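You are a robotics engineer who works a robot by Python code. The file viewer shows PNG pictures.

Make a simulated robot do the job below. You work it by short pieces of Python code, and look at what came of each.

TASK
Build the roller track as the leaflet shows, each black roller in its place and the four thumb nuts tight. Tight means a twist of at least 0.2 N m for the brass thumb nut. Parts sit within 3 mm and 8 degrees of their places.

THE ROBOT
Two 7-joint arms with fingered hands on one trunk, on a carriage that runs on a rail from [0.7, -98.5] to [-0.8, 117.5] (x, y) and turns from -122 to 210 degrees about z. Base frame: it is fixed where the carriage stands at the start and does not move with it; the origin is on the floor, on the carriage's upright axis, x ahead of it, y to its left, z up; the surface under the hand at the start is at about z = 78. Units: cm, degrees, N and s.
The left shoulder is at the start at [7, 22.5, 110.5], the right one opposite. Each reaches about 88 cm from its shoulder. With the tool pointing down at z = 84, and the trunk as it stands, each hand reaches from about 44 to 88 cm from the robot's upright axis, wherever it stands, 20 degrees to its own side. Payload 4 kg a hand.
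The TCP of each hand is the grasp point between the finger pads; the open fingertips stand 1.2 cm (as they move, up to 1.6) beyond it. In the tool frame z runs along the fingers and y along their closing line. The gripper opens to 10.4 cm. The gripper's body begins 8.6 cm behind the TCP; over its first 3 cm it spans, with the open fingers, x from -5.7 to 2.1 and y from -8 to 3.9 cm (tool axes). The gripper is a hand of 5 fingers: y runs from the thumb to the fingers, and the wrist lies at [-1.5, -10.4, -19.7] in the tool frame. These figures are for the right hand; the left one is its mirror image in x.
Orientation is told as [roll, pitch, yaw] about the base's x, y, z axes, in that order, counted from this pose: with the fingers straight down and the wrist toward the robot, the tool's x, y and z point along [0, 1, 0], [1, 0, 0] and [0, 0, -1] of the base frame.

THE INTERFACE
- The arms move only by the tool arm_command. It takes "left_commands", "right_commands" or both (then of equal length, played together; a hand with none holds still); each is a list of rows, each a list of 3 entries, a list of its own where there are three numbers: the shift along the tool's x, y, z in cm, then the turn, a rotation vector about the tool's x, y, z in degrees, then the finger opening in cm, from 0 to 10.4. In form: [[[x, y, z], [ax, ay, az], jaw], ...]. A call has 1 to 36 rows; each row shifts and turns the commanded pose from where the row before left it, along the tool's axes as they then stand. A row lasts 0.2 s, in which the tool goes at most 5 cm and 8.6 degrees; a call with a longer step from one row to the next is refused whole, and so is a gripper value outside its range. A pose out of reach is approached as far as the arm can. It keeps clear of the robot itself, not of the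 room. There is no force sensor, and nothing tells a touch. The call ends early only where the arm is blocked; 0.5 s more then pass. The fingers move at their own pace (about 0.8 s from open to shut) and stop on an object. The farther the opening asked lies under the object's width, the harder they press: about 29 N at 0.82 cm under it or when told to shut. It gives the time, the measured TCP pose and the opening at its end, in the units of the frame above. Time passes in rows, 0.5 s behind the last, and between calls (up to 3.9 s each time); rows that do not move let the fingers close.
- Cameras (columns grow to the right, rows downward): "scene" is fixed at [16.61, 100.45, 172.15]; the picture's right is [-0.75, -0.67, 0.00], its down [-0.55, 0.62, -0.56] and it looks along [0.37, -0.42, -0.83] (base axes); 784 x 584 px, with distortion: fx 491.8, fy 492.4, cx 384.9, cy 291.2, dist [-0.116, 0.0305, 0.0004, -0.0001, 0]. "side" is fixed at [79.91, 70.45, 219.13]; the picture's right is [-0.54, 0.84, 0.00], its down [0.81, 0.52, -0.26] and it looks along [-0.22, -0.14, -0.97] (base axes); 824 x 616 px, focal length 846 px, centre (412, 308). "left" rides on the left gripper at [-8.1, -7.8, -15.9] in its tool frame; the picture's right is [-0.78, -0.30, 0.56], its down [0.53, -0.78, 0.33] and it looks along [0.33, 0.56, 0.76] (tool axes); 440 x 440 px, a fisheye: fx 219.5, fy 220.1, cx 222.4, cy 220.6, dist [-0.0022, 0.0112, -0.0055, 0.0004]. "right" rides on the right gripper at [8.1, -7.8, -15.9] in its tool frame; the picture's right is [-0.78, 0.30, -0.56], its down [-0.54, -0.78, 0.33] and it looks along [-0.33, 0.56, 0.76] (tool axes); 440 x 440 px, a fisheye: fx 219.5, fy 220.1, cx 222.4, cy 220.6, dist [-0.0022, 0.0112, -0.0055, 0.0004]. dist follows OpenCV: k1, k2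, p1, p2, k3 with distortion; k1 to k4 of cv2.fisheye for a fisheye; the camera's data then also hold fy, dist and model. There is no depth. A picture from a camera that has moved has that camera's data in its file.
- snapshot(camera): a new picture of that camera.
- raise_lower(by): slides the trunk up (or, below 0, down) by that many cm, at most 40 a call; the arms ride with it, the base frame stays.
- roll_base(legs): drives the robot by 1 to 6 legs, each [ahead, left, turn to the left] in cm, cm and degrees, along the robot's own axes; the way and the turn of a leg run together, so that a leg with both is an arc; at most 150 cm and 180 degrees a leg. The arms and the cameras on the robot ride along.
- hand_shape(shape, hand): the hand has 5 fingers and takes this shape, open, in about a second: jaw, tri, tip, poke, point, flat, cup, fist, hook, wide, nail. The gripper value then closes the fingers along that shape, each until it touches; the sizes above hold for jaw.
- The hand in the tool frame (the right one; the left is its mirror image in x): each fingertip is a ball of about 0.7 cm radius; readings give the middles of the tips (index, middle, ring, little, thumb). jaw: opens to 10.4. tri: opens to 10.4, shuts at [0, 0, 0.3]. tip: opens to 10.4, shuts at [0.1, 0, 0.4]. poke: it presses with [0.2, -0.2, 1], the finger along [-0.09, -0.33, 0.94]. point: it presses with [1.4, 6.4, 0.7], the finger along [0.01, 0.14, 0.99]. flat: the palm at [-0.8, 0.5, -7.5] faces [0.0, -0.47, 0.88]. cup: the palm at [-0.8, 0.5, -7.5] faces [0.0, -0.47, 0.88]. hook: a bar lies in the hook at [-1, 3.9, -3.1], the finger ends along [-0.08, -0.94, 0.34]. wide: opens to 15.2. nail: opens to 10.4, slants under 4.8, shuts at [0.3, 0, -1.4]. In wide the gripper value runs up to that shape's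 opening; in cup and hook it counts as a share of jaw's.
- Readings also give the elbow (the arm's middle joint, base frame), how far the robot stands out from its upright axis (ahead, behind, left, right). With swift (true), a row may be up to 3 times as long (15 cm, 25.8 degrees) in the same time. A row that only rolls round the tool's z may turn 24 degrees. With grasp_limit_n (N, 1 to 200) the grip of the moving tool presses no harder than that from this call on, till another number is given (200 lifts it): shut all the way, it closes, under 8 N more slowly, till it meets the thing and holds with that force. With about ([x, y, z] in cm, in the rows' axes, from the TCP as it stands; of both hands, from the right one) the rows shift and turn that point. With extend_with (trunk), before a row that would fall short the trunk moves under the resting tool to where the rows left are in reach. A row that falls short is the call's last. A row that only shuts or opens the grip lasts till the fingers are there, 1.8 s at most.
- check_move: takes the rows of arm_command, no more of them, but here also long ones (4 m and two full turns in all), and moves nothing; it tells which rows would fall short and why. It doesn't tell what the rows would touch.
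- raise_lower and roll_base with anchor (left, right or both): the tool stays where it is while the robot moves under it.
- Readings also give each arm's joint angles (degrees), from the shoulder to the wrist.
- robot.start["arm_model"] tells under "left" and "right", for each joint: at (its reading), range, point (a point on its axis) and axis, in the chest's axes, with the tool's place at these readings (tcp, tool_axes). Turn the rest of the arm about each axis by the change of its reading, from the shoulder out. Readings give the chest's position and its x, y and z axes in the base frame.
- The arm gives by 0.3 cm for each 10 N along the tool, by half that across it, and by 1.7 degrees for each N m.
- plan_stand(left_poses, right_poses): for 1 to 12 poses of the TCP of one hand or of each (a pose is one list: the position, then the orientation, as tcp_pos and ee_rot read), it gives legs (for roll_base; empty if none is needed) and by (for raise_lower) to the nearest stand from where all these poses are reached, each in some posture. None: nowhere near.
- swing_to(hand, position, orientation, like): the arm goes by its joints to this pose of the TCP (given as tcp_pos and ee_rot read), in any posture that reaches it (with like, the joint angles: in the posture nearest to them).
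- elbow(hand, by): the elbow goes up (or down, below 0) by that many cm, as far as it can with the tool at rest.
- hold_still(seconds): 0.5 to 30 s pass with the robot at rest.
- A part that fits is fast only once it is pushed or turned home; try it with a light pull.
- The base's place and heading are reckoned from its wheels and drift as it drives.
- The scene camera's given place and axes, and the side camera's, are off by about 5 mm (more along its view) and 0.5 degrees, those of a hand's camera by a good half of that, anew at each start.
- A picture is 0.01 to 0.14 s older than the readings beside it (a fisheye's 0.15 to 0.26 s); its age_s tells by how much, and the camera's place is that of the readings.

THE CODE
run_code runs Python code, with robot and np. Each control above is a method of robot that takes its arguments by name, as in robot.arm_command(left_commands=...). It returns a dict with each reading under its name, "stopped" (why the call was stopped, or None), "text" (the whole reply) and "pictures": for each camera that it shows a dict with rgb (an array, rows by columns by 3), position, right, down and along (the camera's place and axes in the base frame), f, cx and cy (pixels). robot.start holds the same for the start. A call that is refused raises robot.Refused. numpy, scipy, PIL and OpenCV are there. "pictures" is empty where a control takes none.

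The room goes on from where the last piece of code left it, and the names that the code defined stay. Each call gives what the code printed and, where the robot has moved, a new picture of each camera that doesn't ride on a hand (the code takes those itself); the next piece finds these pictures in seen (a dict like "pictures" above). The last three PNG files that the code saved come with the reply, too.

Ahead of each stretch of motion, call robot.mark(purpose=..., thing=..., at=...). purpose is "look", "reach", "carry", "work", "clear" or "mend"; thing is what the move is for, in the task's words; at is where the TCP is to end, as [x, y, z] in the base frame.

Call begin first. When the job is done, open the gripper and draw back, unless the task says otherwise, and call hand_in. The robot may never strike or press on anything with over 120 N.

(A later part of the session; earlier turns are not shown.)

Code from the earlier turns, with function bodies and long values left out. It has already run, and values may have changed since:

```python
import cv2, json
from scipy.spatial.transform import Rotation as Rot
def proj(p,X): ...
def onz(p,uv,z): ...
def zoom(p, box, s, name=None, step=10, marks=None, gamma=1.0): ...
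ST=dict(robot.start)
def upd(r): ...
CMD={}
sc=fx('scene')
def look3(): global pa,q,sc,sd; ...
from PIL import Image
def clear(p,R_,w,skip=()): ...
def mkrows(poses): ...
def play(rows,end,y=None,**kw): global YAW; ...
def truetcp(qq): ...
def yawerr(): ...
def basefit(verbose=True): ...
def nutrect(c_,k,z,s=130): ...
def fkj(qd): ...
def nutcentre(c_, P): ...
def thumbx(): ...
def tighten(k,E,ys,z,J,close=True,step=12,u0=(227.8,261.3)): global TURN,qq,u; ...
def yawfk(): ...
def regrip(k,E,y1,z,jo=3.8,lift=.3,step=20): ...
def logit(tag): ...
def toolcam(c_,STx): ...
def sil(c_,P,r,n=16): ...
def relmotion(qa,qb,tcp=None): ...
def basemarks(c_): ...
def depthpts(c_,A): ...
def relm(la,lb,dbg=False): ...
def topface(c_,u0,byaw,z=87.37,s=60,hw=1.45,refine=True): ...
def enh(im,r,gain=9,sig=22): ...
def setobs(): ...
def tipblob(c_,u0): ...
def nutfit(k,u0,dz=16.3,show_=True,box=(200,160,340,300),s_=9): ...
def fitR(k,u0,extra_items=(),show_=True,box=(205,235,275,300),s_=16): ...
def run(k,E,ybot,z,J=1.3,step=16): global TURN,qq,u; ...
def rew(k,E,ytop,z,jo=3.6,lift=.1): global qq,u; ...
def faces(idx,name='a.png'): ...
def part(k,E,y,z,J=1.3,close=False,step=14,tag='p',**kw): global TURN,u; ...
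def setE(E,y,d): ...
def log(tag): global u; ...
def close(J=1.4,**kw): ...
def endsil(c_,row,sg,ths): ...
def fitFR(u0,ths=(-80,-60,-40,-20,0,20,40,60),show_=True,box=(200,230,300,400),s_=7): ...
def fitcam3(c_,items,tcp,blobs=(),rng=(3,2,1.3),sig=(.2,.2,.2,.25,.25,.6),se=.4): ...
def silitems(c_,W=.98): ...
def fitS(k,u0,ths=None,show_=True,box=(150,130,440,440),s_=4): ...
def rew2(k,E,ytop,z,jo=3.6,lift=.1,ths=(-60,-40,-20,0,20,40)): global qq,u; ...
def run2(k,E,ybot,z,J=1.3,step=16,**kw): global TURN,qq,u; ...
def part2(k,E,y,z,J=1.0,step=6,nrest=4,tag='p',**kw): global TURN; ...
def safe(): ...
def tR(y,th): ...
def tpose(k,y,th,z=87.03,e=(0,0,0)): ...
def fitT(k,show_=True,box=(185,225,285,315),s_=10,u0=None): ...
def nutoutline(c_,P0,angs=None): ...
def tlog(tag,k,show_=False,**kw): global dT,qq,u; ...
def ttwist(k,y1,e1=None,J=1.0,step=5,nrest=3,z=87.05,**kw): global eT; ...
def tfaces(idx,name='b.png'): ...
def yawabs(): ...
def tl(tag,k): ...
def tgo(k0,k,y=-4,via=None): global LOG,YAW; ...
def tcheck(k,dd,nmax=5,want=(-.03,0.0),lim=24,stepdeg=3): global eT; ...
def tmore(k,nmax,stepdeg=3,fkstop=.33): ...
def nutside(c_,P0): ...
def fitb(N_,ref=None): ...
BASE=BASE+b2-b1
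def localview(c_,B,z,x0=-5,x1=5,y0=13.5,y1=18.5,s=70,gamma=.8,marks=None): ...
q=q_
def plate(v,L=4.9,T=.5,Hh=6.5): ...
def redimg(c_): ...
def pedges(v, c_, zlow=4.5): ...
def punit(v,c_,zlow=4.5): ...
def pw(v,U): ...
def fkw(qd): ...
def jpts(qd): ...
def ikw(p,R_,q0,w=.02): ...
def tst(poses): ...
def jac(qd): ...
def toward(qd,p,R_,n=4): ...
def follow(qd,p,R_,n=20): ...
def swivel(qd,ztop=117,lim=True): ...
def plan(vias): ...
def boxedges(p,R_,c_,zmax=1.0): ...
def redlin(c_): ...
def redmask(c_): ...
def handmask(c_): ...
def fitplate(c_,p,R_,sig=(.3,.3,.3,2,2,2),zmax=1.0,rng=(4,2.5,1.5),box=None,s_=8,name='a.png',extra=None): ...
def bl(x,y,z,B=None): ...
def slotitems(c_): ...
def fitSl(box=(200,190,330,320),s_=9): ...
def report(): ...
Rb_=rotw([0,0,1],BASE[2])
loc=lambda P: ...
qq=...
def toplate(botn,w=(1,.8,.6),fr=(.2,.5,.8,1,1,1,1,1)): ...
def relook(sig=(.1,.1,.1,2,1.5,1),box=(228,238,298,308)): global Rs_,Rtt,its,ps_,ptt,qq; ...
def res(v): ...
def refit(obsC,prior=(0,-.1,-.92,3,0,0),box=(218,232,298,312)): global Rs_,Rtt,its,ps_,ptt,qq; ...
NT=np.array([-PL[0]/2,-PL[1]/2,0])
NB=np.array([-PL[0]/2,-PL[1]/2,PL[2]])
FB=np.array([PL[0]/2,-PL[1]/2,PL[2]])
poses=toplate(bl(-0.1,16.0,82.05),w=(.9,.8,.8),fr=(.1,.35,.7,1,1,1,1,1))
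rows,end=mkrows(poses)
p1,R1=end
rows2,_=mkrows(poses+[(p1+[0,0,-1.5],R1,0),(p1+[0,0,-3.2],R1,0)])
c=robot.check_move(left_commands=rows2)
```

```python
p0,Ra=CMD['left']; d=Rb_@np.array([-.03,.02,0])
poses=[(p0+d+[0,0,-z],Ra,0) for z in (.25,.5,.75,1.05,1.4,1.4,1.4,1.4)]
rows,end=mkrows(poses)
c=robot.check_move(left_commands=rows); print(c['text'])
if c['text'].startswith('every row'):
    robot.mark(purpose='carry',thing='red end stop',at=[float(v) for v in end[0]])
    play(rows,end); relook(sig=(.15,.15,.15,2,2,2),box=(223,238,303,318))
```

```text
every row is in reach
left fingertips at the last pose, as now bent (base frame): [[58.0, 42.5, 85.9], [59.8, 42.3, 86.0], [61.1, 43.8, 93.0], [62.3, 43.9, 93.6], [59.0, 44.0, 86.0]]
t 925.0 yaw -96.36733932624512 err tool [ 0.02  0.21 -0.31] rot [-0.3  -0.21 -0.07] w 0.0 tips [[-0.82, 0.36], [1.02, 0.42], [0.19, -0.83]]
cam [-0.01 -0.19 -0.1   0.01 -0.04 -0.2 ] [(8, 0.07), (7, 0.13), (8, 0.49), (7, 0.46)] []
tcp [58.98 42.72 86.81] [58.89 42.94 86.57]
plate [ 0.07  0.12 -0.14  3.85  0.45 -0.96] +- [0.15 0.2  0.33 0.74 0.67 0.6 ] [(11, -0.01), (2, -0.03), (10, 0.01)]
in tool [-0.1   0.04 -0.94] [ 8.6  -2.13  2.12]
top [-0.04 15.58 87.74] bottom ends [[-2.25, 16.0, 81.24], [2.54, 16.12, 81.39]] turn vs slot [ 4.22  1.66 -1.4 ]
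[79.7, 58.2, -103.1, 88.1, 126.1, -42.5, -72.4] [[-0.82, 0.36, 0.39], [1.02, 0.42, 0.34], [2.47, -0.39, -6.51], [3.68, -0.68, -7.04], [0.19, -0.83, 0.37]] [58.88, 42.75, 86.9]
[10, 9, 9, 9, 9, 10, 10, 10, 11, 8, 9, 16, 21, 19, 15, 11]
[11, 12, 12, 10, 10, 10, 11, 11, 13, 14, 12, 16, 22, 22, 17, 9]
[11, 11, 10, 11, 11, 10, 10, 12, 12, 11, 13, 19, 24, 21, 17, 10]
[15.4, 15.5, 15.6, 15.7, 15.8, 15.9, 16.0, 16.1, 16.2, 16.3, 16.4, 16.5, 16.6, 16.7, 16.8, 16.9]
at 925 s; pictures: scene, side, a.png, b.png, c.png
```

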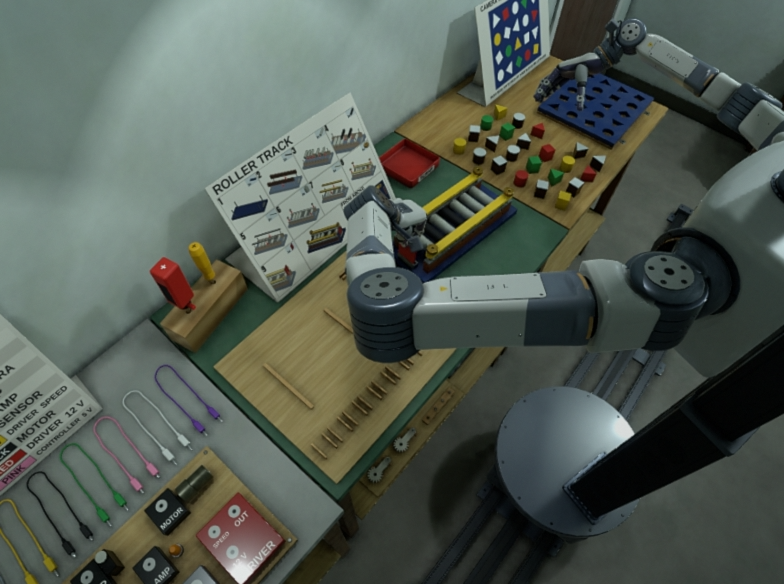

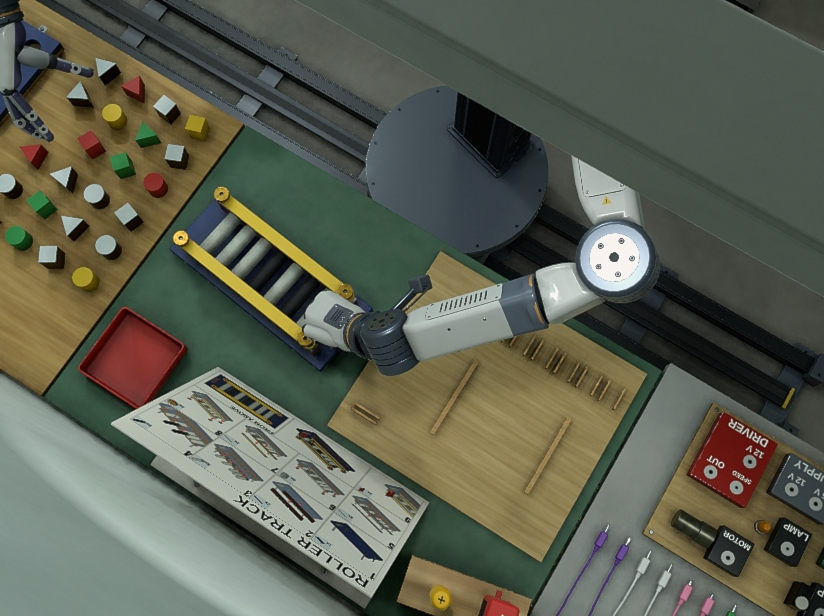

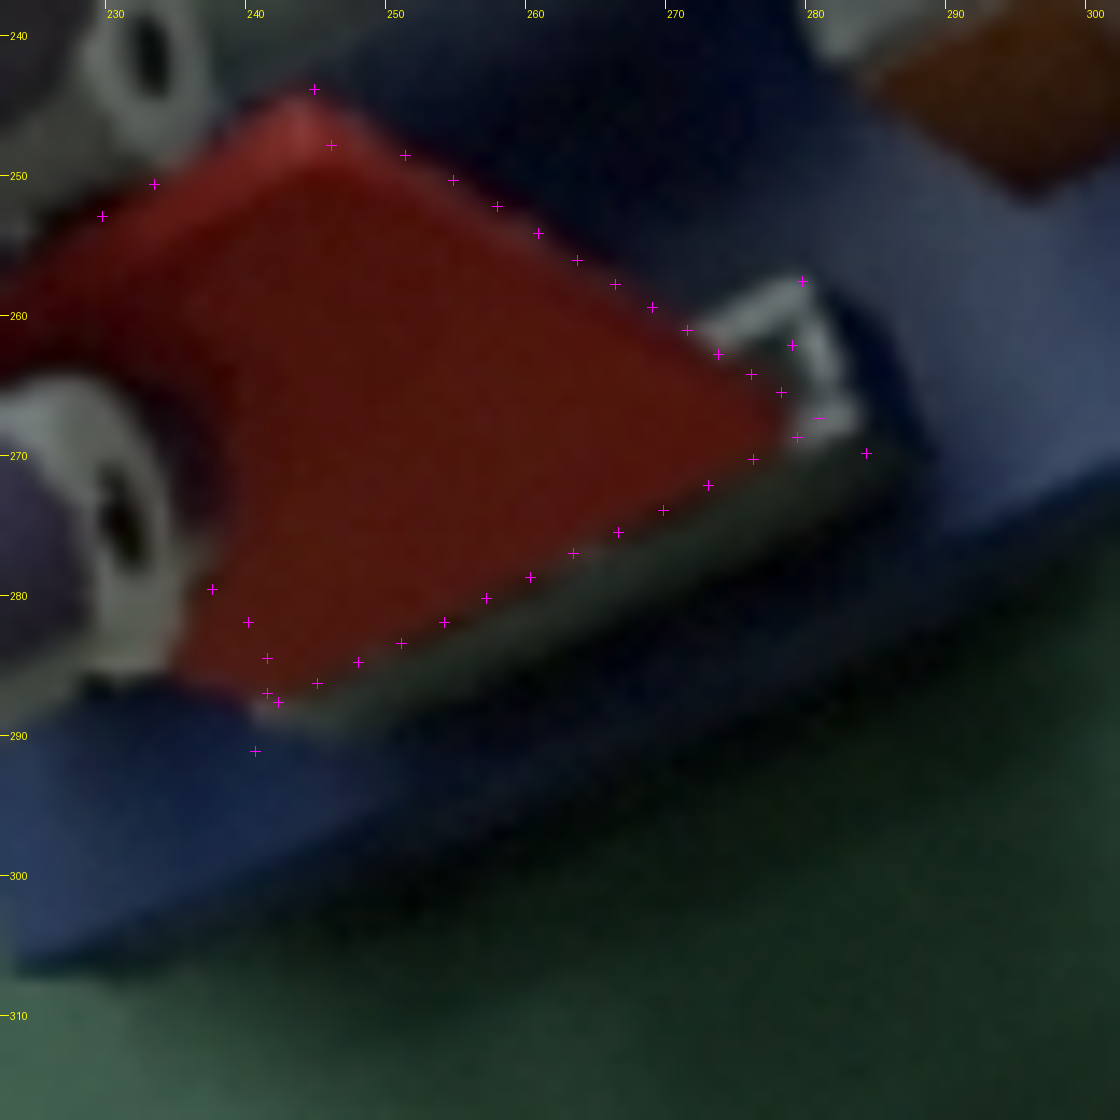

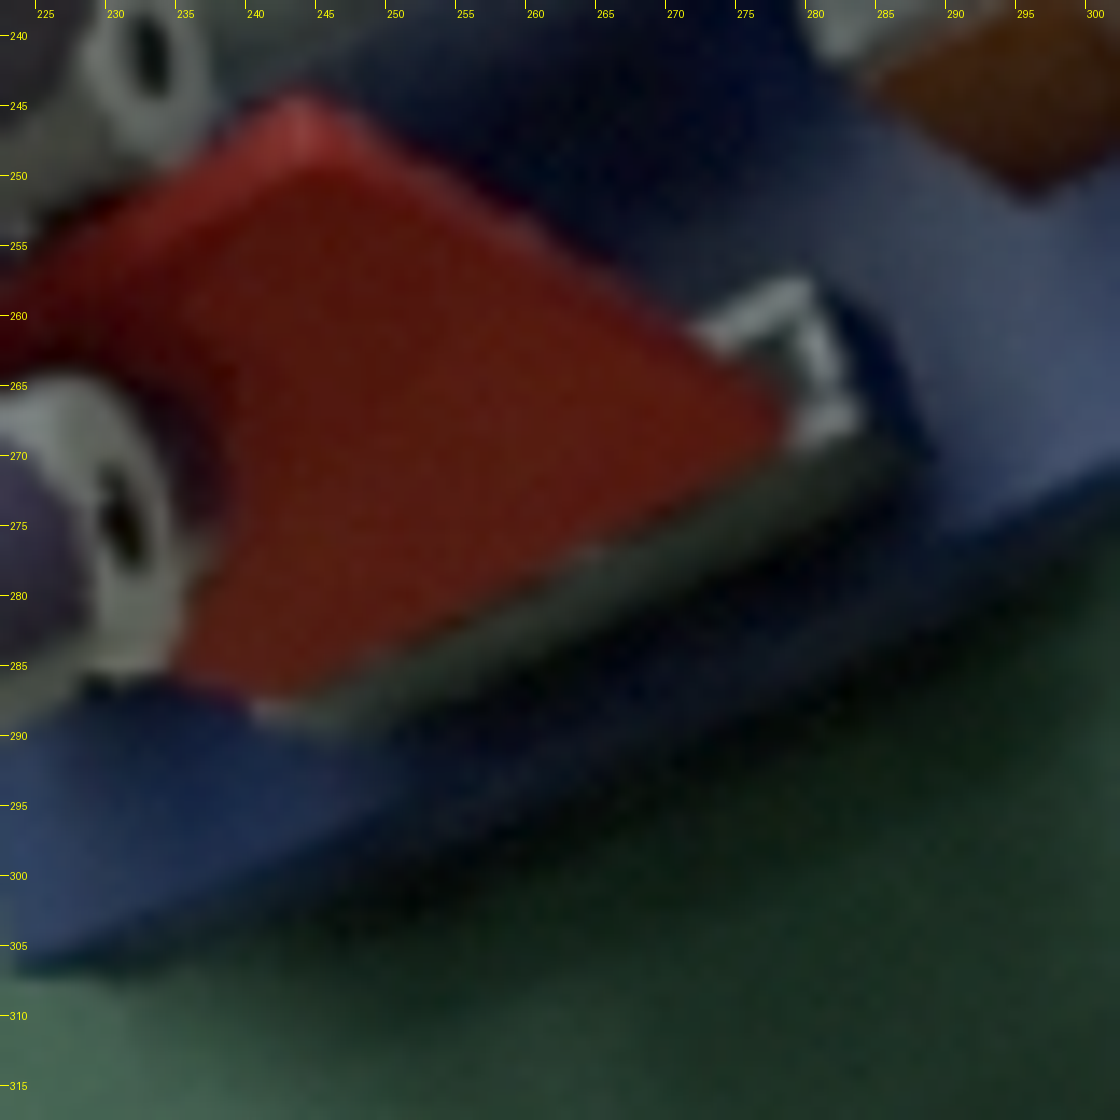

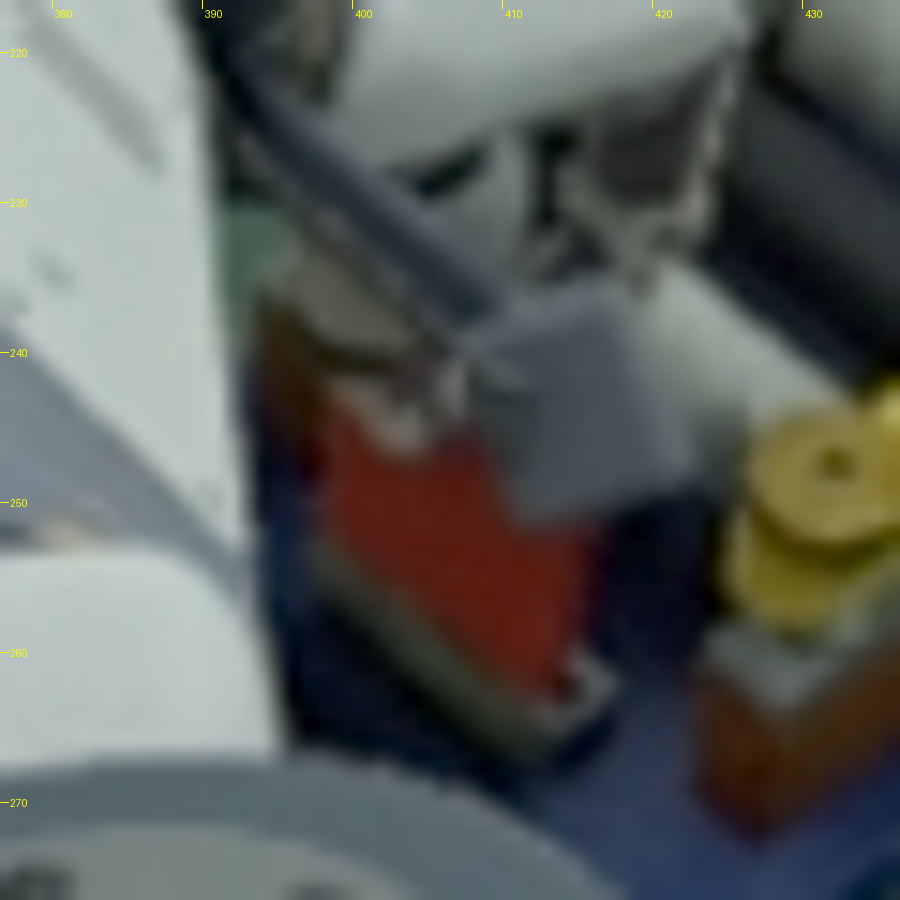

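```python
p0,Ra=CMD['left']; d=Rb_@np.array([-.08,-.35,0])
poses=[(p0+d*f+[0,0,z],Ra,0) for z,f in ((.3,0),(.52,.3),(.62,.7),(.65,1),(.65,1),(.65,1),(.65,1))]
rows,end=mkrows(poses)
c=robot.check_move(left_commands=rows); print(c['text'])
if c['text'].startswith('every row'):
    robot.mark(purpose='mend',thing='red end stop',at=[float(v) for v in end[0]])
    play(rows,end); relook(sig=(.15,.15,.15,3,2,2),box=(228,238,303,308))
```

```text
every row is in reach
left fingertips at the last pose, as now bent (base frame): [[57.9, 42.3, 86.6], [59.8, 42.2, 86.8], [61.0, 43.4, 93.7], [62.1, 43.6, 94.2], [59.1, 43.4, 86.7]]
t 926.5 yaw -96.36733932624512 err tool [ 0.14 -0.07  0.19] rot [-0.08  0.08 -0.09] w 0.0 tips [[-0.82, 0.36], [0.98, 0.54], [0.11, -0.79]]
cam [ 0.02 -0.2  -0.17  0.01 -0.06 -0.26] [(8, 0.11), (7, 0.17), (7, 0.24), (7, 0.38)] []
tcp [58.89 42.5  86.84] [58.77 42.6  87.22]
plate [-0.02 -0.04  0.05 -2.04  0.47 -0.61] +- [0.06 0.09 0.13 0.34 0.6  0.53] [(11, 0.0), (4, -0.01), (10, 0.04)]
in tool [-0.12 -0.01 -0.9 ] [ 6.57 -1.66  1.51]
top [-0.11 15.4  87.73] bottom ends [[-2.3, 15.6, 81.2], [2.49, 15.75, 81.37]] turn vs slot [ 2.37  1.89 -1.87]
[80.0, 58.1, -103.2, 88.7, 125.5, -42.6, -71.3] [[-0.82, 0.36, 0.39], [0.98, 0.54, 0.45], [2.47, -0.39, -6.51], [3.68, -0.68, -7.04], [0.11, -0.79, 0.34]] [58.92, 42.65, 87.04]
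[10, 10, 11, 10, 8, 8, 9, 5, 2, 6, 9, 10, 12, 12, 8, 5]
[11, 10, 11, 12, 11, 9, 7, 4, 5, 8, 13, 13, 8, 9, 8, 4]
[12, 13, 13, 11, 10, 15, 10, 3, 4, 11, 16, 16, 13, 12, 10, 6]
[15.4, 15.5, 15.6, 15.7, 15.8, 15.9, 16.0, 16.1, 16.2, 16.3, 16.4, 16.5, 16.6, 16.7, 16.8, 16.9]
at 927 s; pictures: scene, side, a.png, b.png, c.png
```

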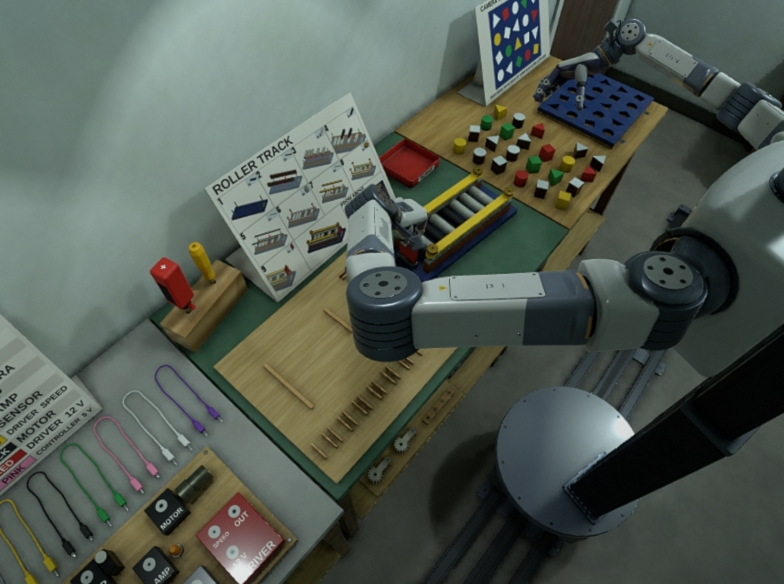

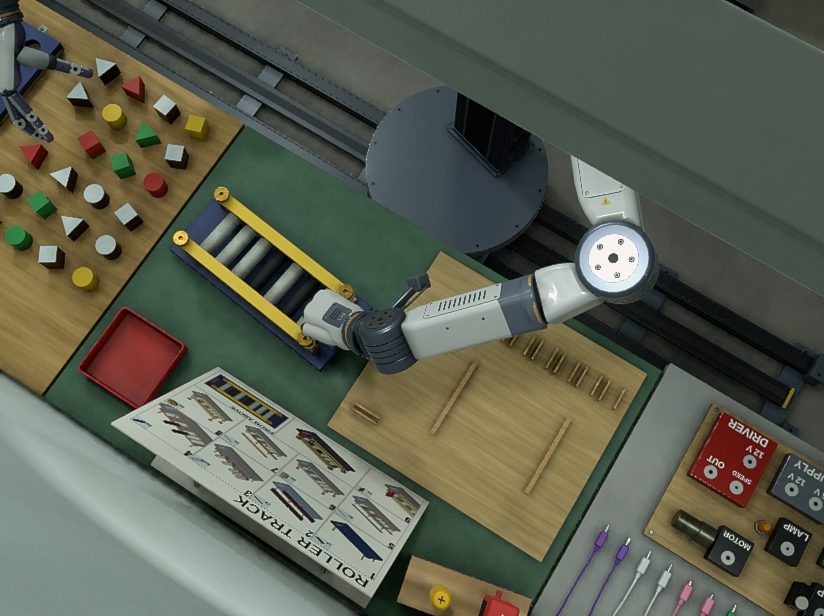

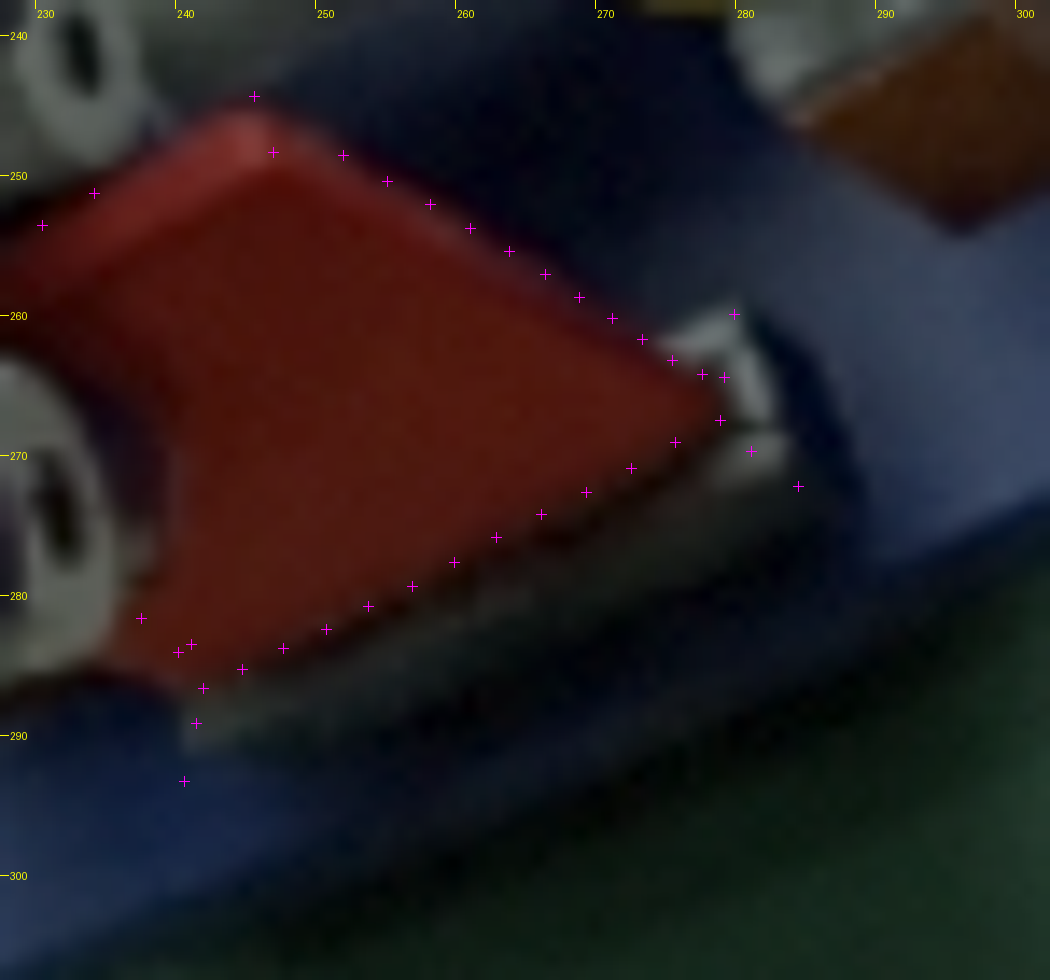

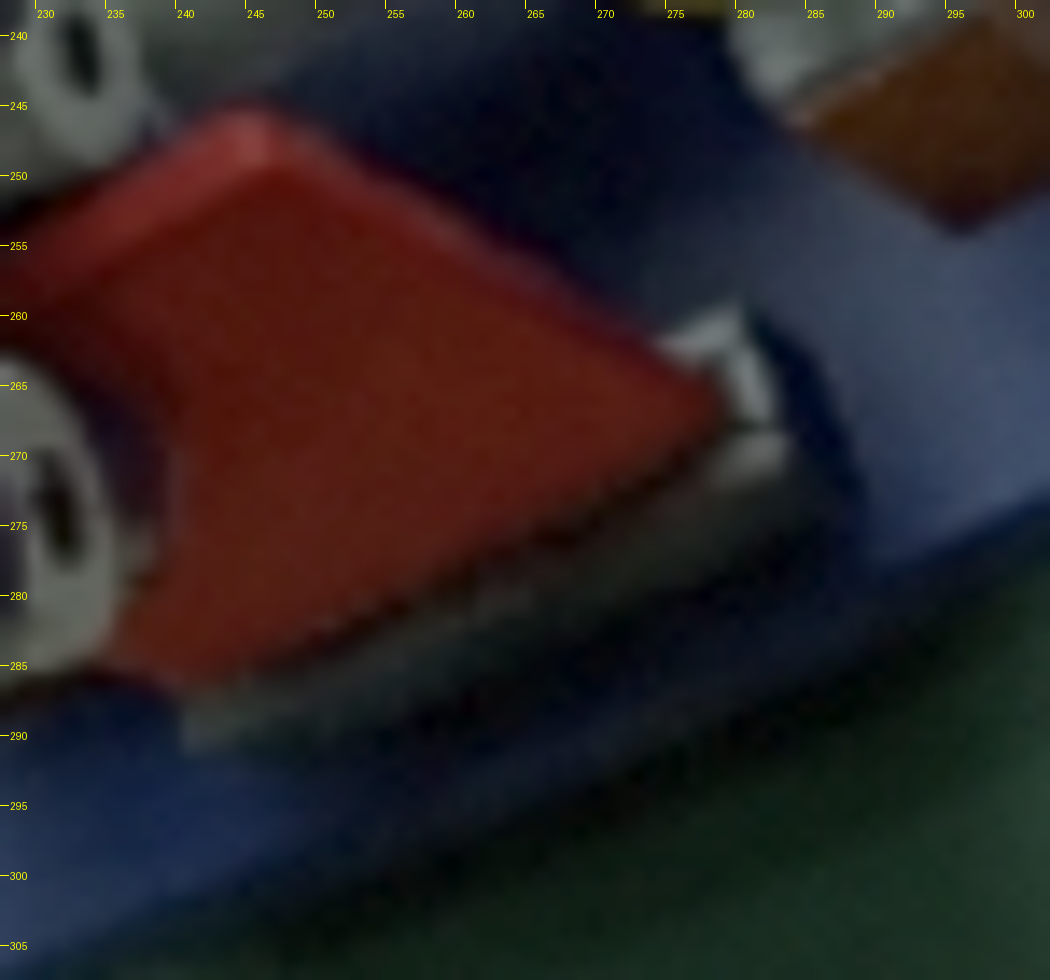

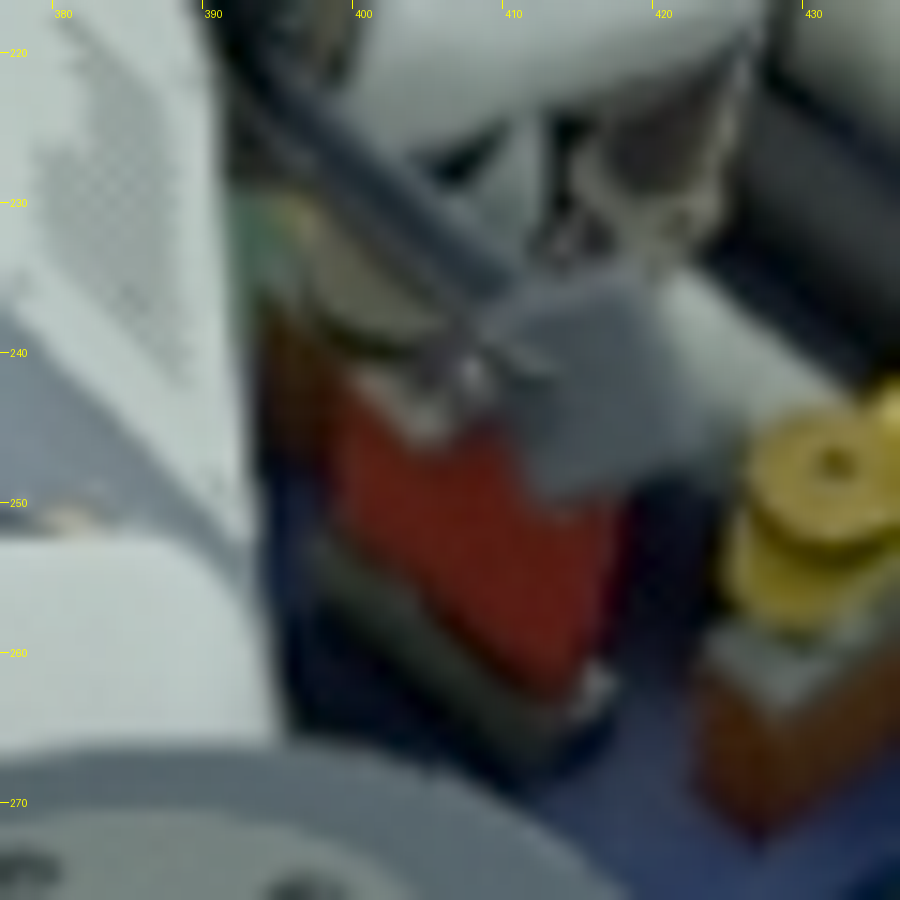

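```python
def rimview(name='a.png',g=.6,s=110):
    xs=np.arange(-3.6,3.6,1/s); ys=np.arange(14.6,17.2,1/s); Xg,Yg=np.meshgrid(xs,ys)
    P=np.stack([Xg,Yg,0*Xg],-1).reshape(-1,3)@Rb_.T+[BASE[0],BASE[1],81.5]; U=proj(qq,P).astype(np.float32).reshape(*Xg.shape,2)
    im=cv2.remap(q['rgb'],U[...,0],U[...,1],cv2.INTER_CUBIC); im=(255*np.clip(im/150.,0,1)**g).astype(np.uint8).copy()
    for x in np.arange(-3.5,3.6,.5):
        u=int((x+3.6)*s); cv2.line(im,(u,0),(u,8),(255,255,0),1); cv2.putText(im,'%.1f'%x,(u-12,22),0,.38,(255,255,0),1)
        for y in np.arange(15,17.1,.5): cv2.circle(im,(u,int((y-14.6)*s)),1,(255,255,0),-1)
    for y in np.arange(15,17.1,.5): cv2.putText(im,'%.1f'%y,(0,int((y-14.6)*s)+4),0,.38,(255,255,0),1)
    Image.fromarray(cv2.resize(im,None,fx=1.5,fy=1.5)).save(name)
rimview()
```

```text
at 927 s; pictures: a.png
```

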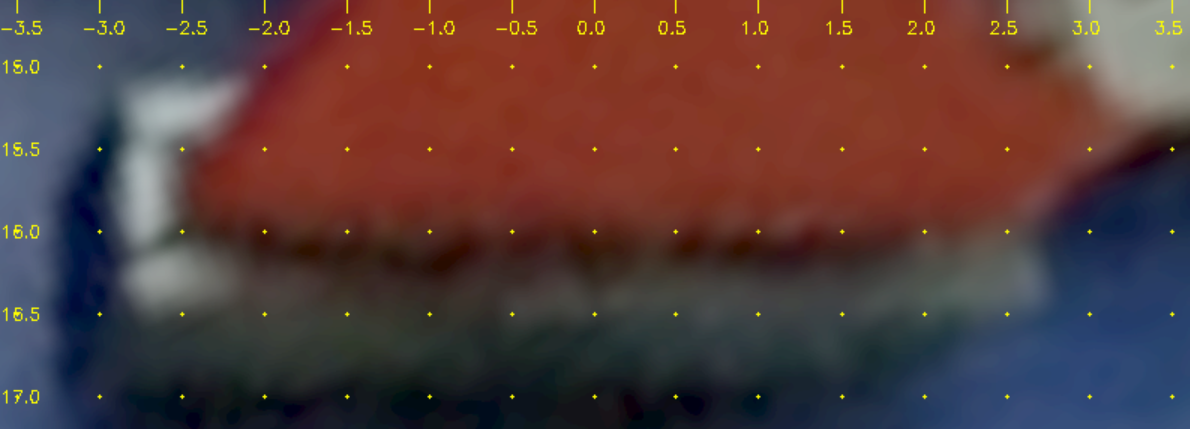

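```python
p0,Ra=CMD['left']
poses=[(p0+Rb_@np.array([x,y,0])+[0,0,-z],Ra,0) for x,y,z in ((-.03,0,.2),(-.1,0,.4),(-.15,0,.6),(-.15,.03,.8),(-.15,.03,.8),(-.15,.03,.8),(-.15,.03,.8))]
rows,end=mkrows(poses)
c=robot.check_move(left_commands=rows); print(c['text'])
if c['text'].startswith('every row'):
    robot.mark(purpose='carry',thing='red end stop',at=[float(v) for v in end[0]])
    play(rows,end); relook(sig=(.15,.15,.15,3,2,2),box=(228,238,303,308)); rimview('a.png')
```

```text
every row is in reach
left fingertips at the last pose, as now bent (base frame): [[57.8, 42.3, 85.8], [59.7, 42.1, 86.0], [60.8, 43.5, 92.8], [62.0, 43.7, 93.4], [58.8, 43.5, 85.9]]
t 928.0 yaw -96.36733932624512 err tool [ 0.02 -0.05  0.14] rot [-0.08  0.08 -0.09] w 0.0 tips [[-0.82, 0.36], [0.98, 0.54], [0.11, -0.79]]
cam [ 0.06 -0.2  -0.23 -0.05 -0.02 -0.08] [(8, 0.15), (7, 0.23), (11, 0.29), (6, 1.01)] []
tcp [58.85 42.52 85.94] [58.62 42.64 86.42]
plate [-0.03  0.03  0.01 -2.04  2.68 -0.61] +- [0.06 0.08 0.12 0.34 0.55 0.88] [(11, 0.03), (2, 0.01), (9, -0.02)]
in tool [-0.14  0.01 -0.89] [4.5  1.02 1.02]
top [-0.18 15.39 86.82] bottom ends [[-2.05, 15.33, 80.2], [2.73, 15.55, 80.58]] turn vs slot [ 0.31  4.56 -2.58]
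[79.0, 57.9, -103.0, 88.3, 125.4, -42.0, -71.9] [[-0.82, 0.36, 0.39], [0.98, 0.54, 0.45], [2.47, -0.39, -6.51], [3.68, -0.68, -7.04], [0.11, -0.79, 0.34]] [58.65, 42.68, 86.28]
[11, 12, 12, 10, 8, 5, 4, 2, 1, 0, 6, 10, 11, 8, 7, 6]
[11, 10, 10, 9, 8, 5, 3, 4, 4, 7, 9, 15, 16, 14, 12, 9]
[10, 10, 9, 9, 8, 7, 3, 5, 7, 9, 13, 13, 12, 11, 10, 8]
[15.4, 15.5, 15.6, 15.7, 15.8, 15.9, 16.0, 16.1, 16.2, 16.3, 16.4, 16.5, 16.6, 16.7, 16.8, 16.9]
at 928 s; pictures: scene, side, b.png, c.png, a.png
```

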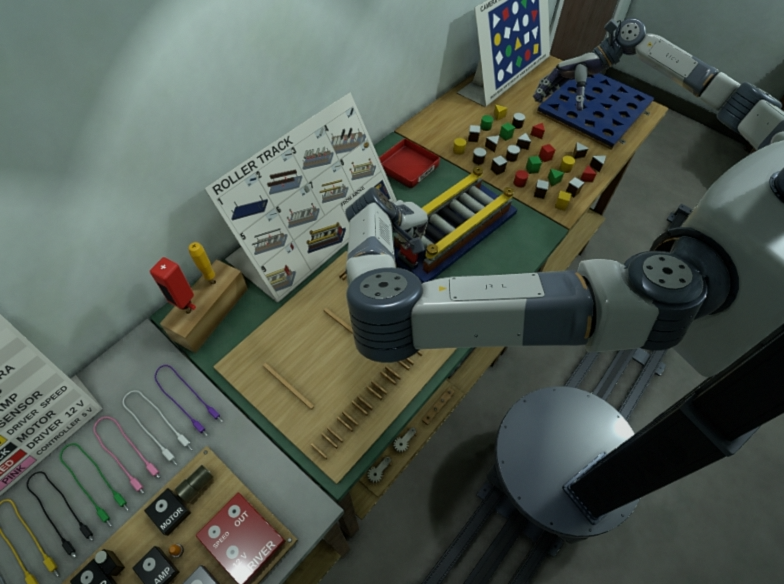

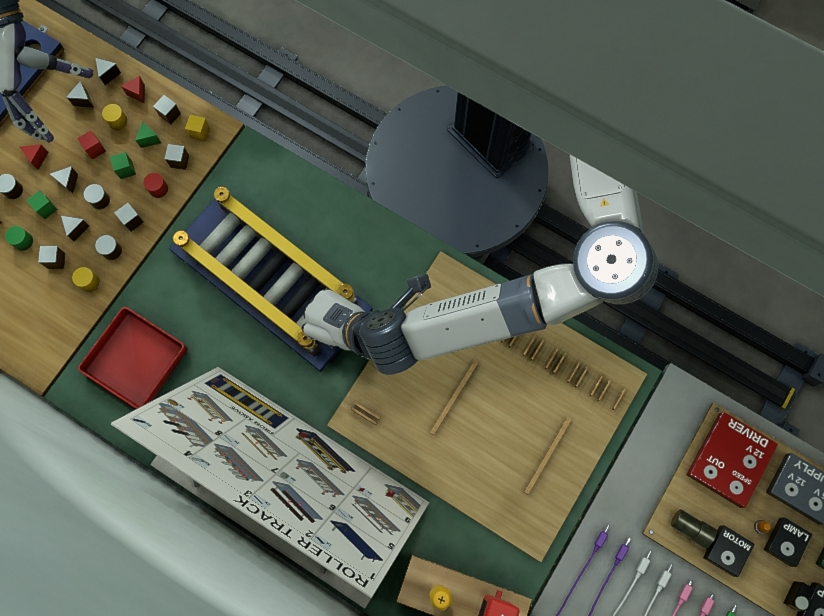

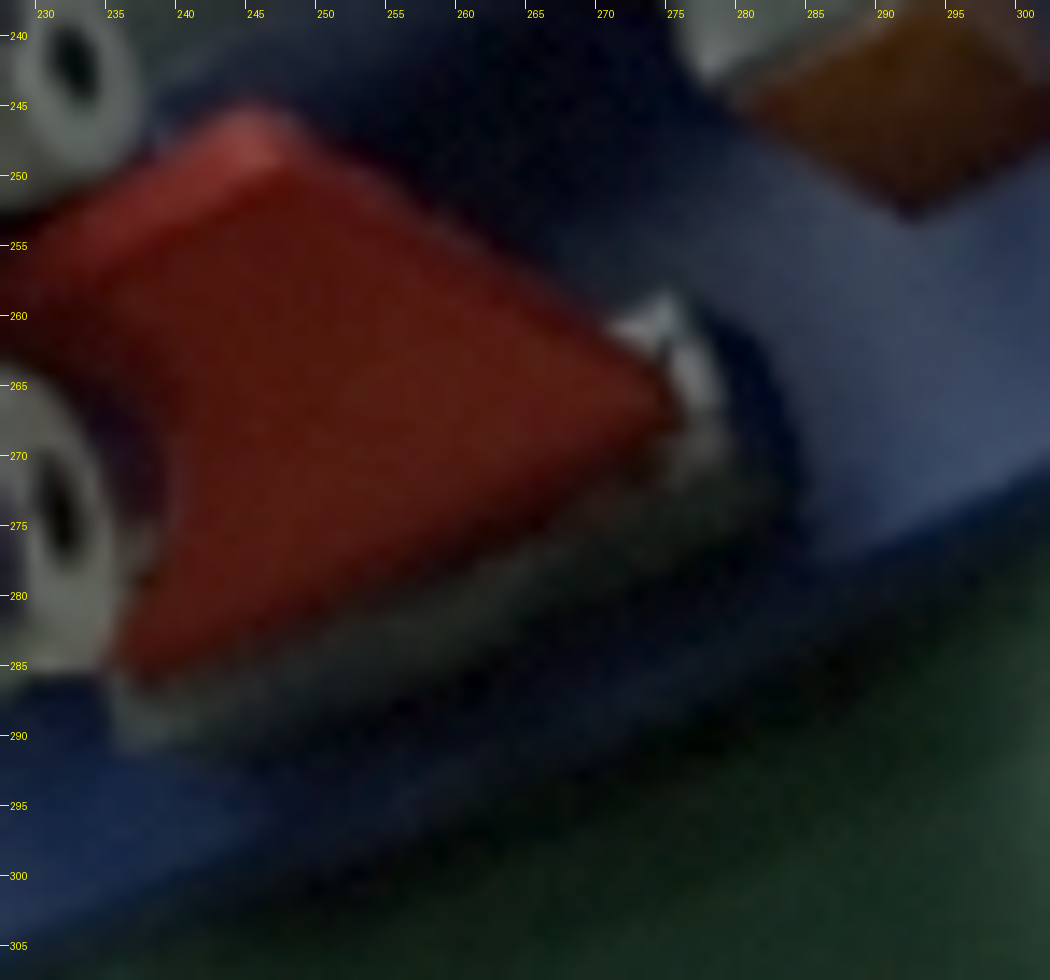

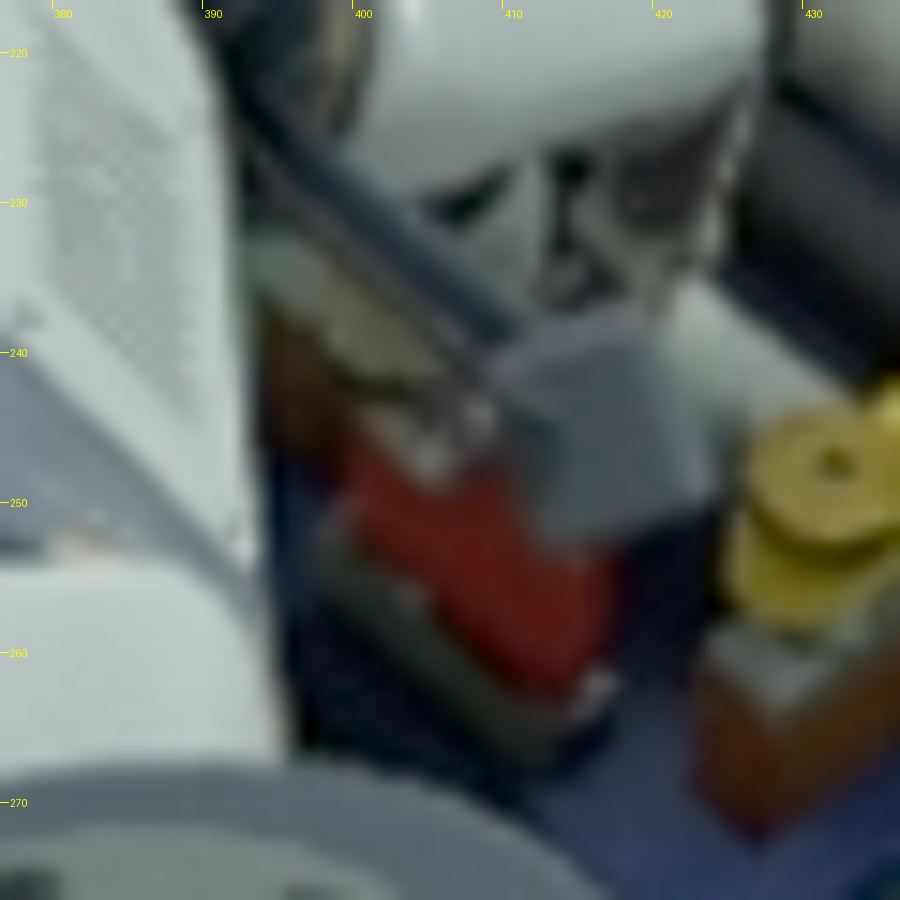

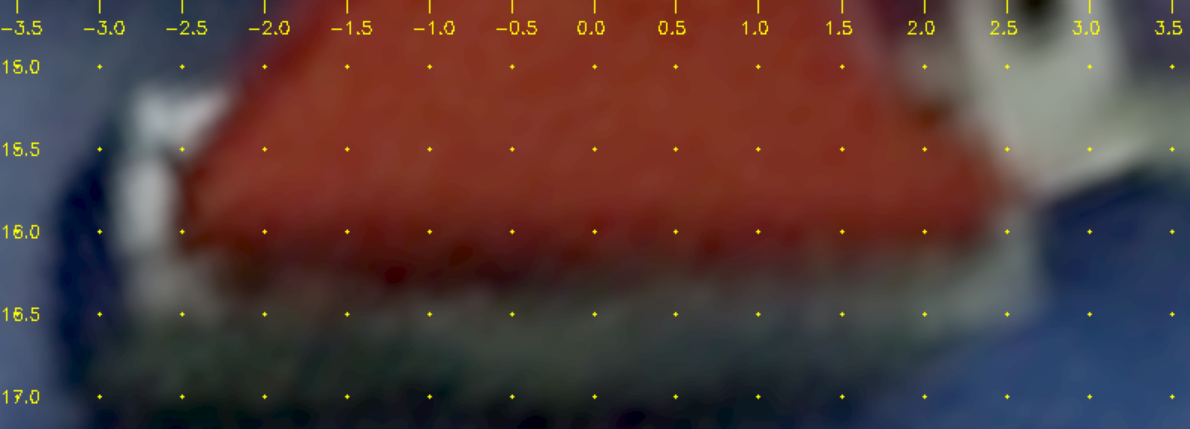

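```python
p0,Ra=CMD['left']
poses=[(p0+Rb_@np.array([.12*f,.36*f,0])+[0,0,-z],Ra@Rot.from_rotvec(np.radians([0,-1.2*f,1.*f])).as_matrix(),0) for f,z in ((.4,.15),(.8,.35),(1,.6),(1,.85),(1,1.1),(1,1.1),(1,1.1),(1,1.1))]
rows,end=mkrows(poses)
print(clear(end[0]+[0,0,-.8],end[1],.4,skip=('stop',)))
c=robot.check_move(left_commands=rows); print(c['text'])
if c['text'].startswith('every row'):
    robot.mark(purpose='work',thing='red end stop',at=[float(v) for v in end[0]])
    play(rows,end)
    look3(); qq,its=fitSl(); ptt=truetcp(qq); print(ST['left_tcp_pos'],ST['left_fingertips'])
    zoom(q,(208,228,303,308),11,'b.png',step=5,gamma=.7); rimview('a.png')
    u=proj(sc,np.array([bl(0,15.93,83)]))[0]
    zoom(sc,(int(u[0])-30,int(u[1])-35,int(u[0])+30,int(u[1])+25),15,'c.png',step=10,gamma=.7)
```

```text
[('FL', 1.17), ('NL', 1.64)]
every row is in reach
left fingertips at the last pose, as now bent (base frame): [[57.9, 42.7, 84.7], [59.8, 42.4, 84.8], [61.1, 43.8, 91.7], [62.3, 43.9, 92.2], [59.0, 43.8, 84.8]]
t 929.7 yaw -96.36733932624512 err tool [ 0.08  0.01 -0.03] rot [-0.25 -0.14  0.13] w 0.0 tips [[-0.82, 0.41], [0.88, 0.46], [0.11, -0.79]]
cam [-0.06 -0.01 -0.21 -0.   -0.03 -0.26] [(7, 0.11), (7, 0.15), (12, 0.37), (3, 1.22)] []
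tcp [58.89 43.02 85.24] [58.78 42.99 85.32]
[58.86, 42.97, 85.36] [[-0.82, 0.41, 0.38], [0.88, 0.46, 0.4], [2.47, -0.39, -6.51], [3.68, -0.68, -7.04], [0.11, -0.79, 0.34]]
at 930 s; pictures: scene, side, b.png, a.png, c.png
```

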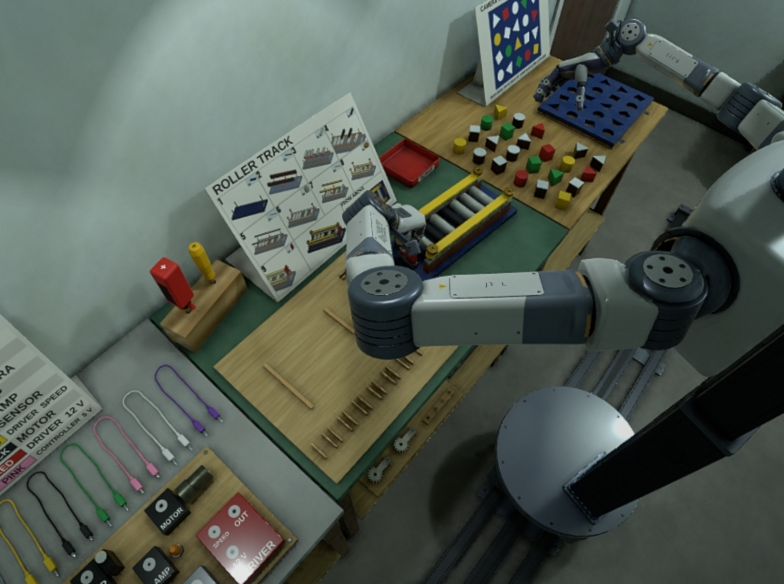

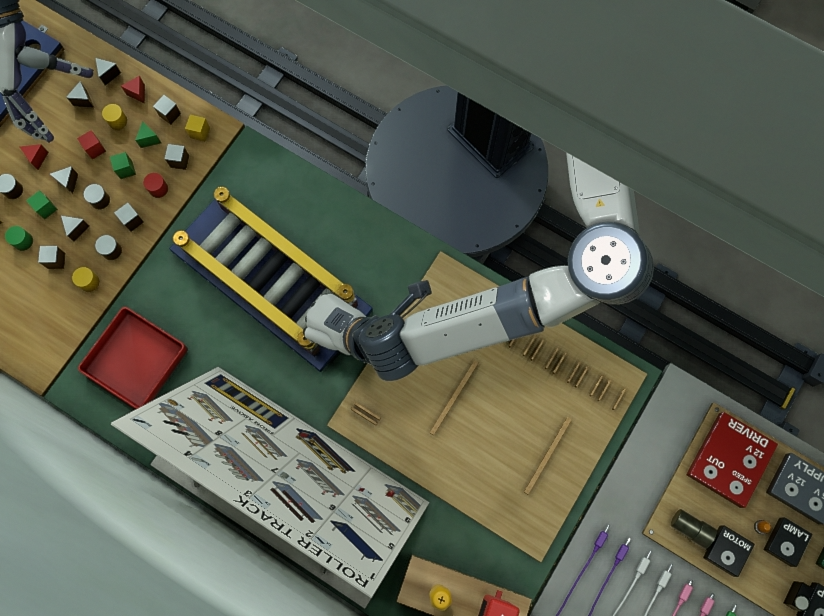

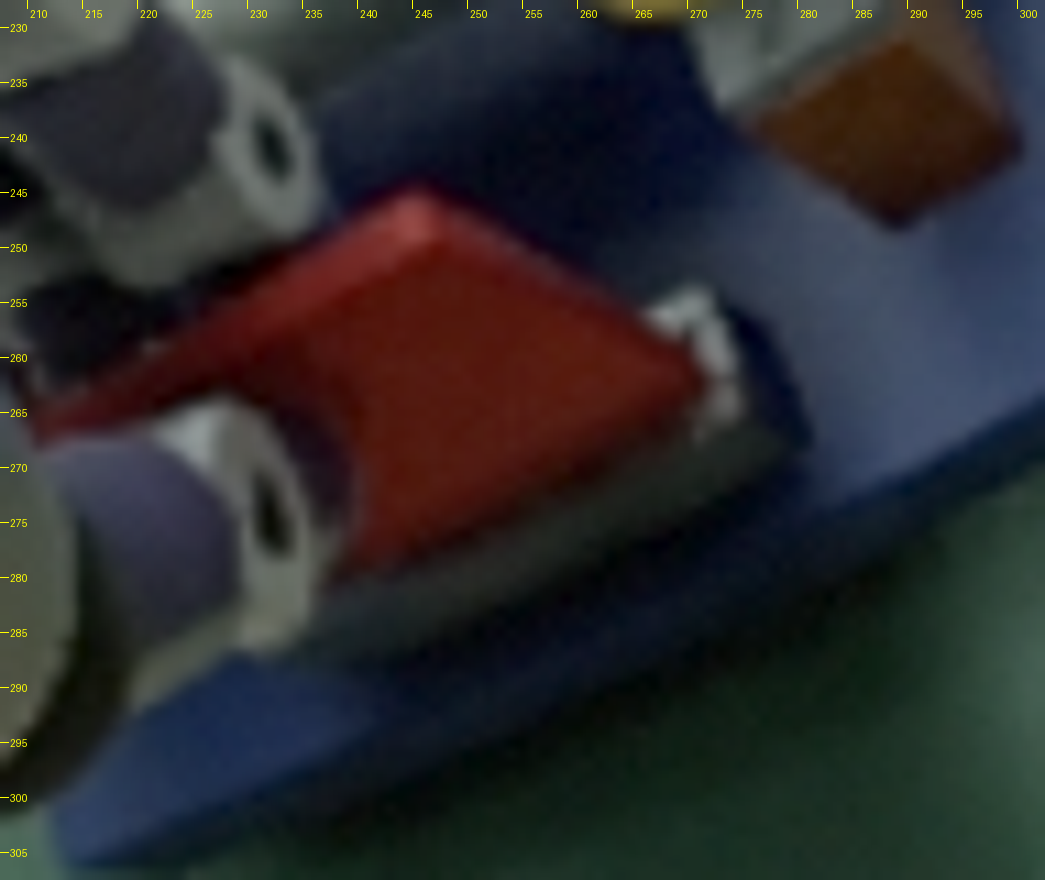

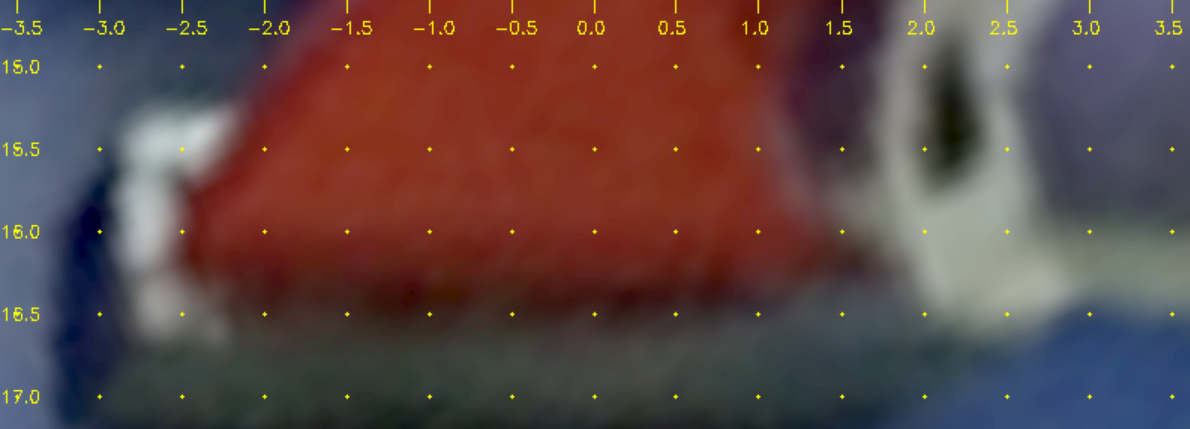

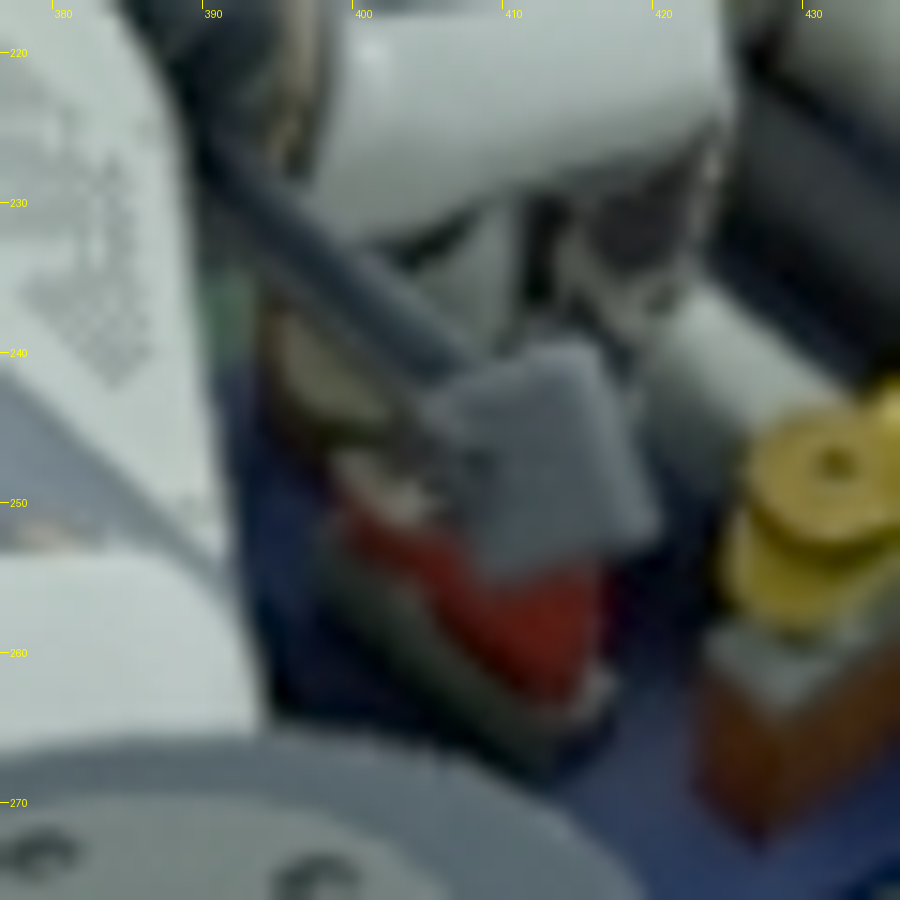

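```python
p0,Ra=CMD['left']
poses=[(p0+[0,0,-z],Ra,0) for z in (.1,.3,.5,.7,.7,.7,.7)]
rows,end=mkrows(poses)
c=robot.check_move(left_commands=rows); print(c['text'])
if c['text'].startswith('every row'):
    robot.mark(purpose='work',thing='red end stop',at=[float(v) for v in end[0]])
    play(rows,end,grasp_limit_n=16)
    look3(); qq,its=fitSl(); ptt=truetcp(qq); print(ST['left_tcp_pos'],ST['left_fingertips'])
    zoom(q,(208,228,303,308),11,'b.png',step=5,gamma=.7)
```

```text
every row is in reach
left fingertips at the last pose, as now bent (base frame): [[58.0, 42.6, 84.1], [59.7, 42.5, 84.1], [61.1, 43.8, 91.0], [62.3, 43.9, 91.5], [59.0, 43.8, 84.1]]
t 931.2 yaw -96.36733932624512 err tool [ 0.05  0.22 -0.61] rot [-0.35 -0.23  0.34] w 0.0 tips [[-0.8, 0.28], [1.02, 0.45], [0.11, -0.79]]
cam [ 0.05  0.01 -0.14 -0.05 -0.01 -0.14] [(8, 0.12), (8, 0.16), (11, 0.16), (3, 1.15)] []
tcp [58.93 42.89 85.08] [58.78 42.99 84.62]
[58.79, 42.81, 85.25] [[-0.8, 0.28, 0.36], [1.02, 0.45, 0.26], [2.47, -0.39, -6.51], [3.68, -0.68, -7.04], [0.11, -0.79, 0.34]]
at 931 s; pictures: scene, side, b.png
```

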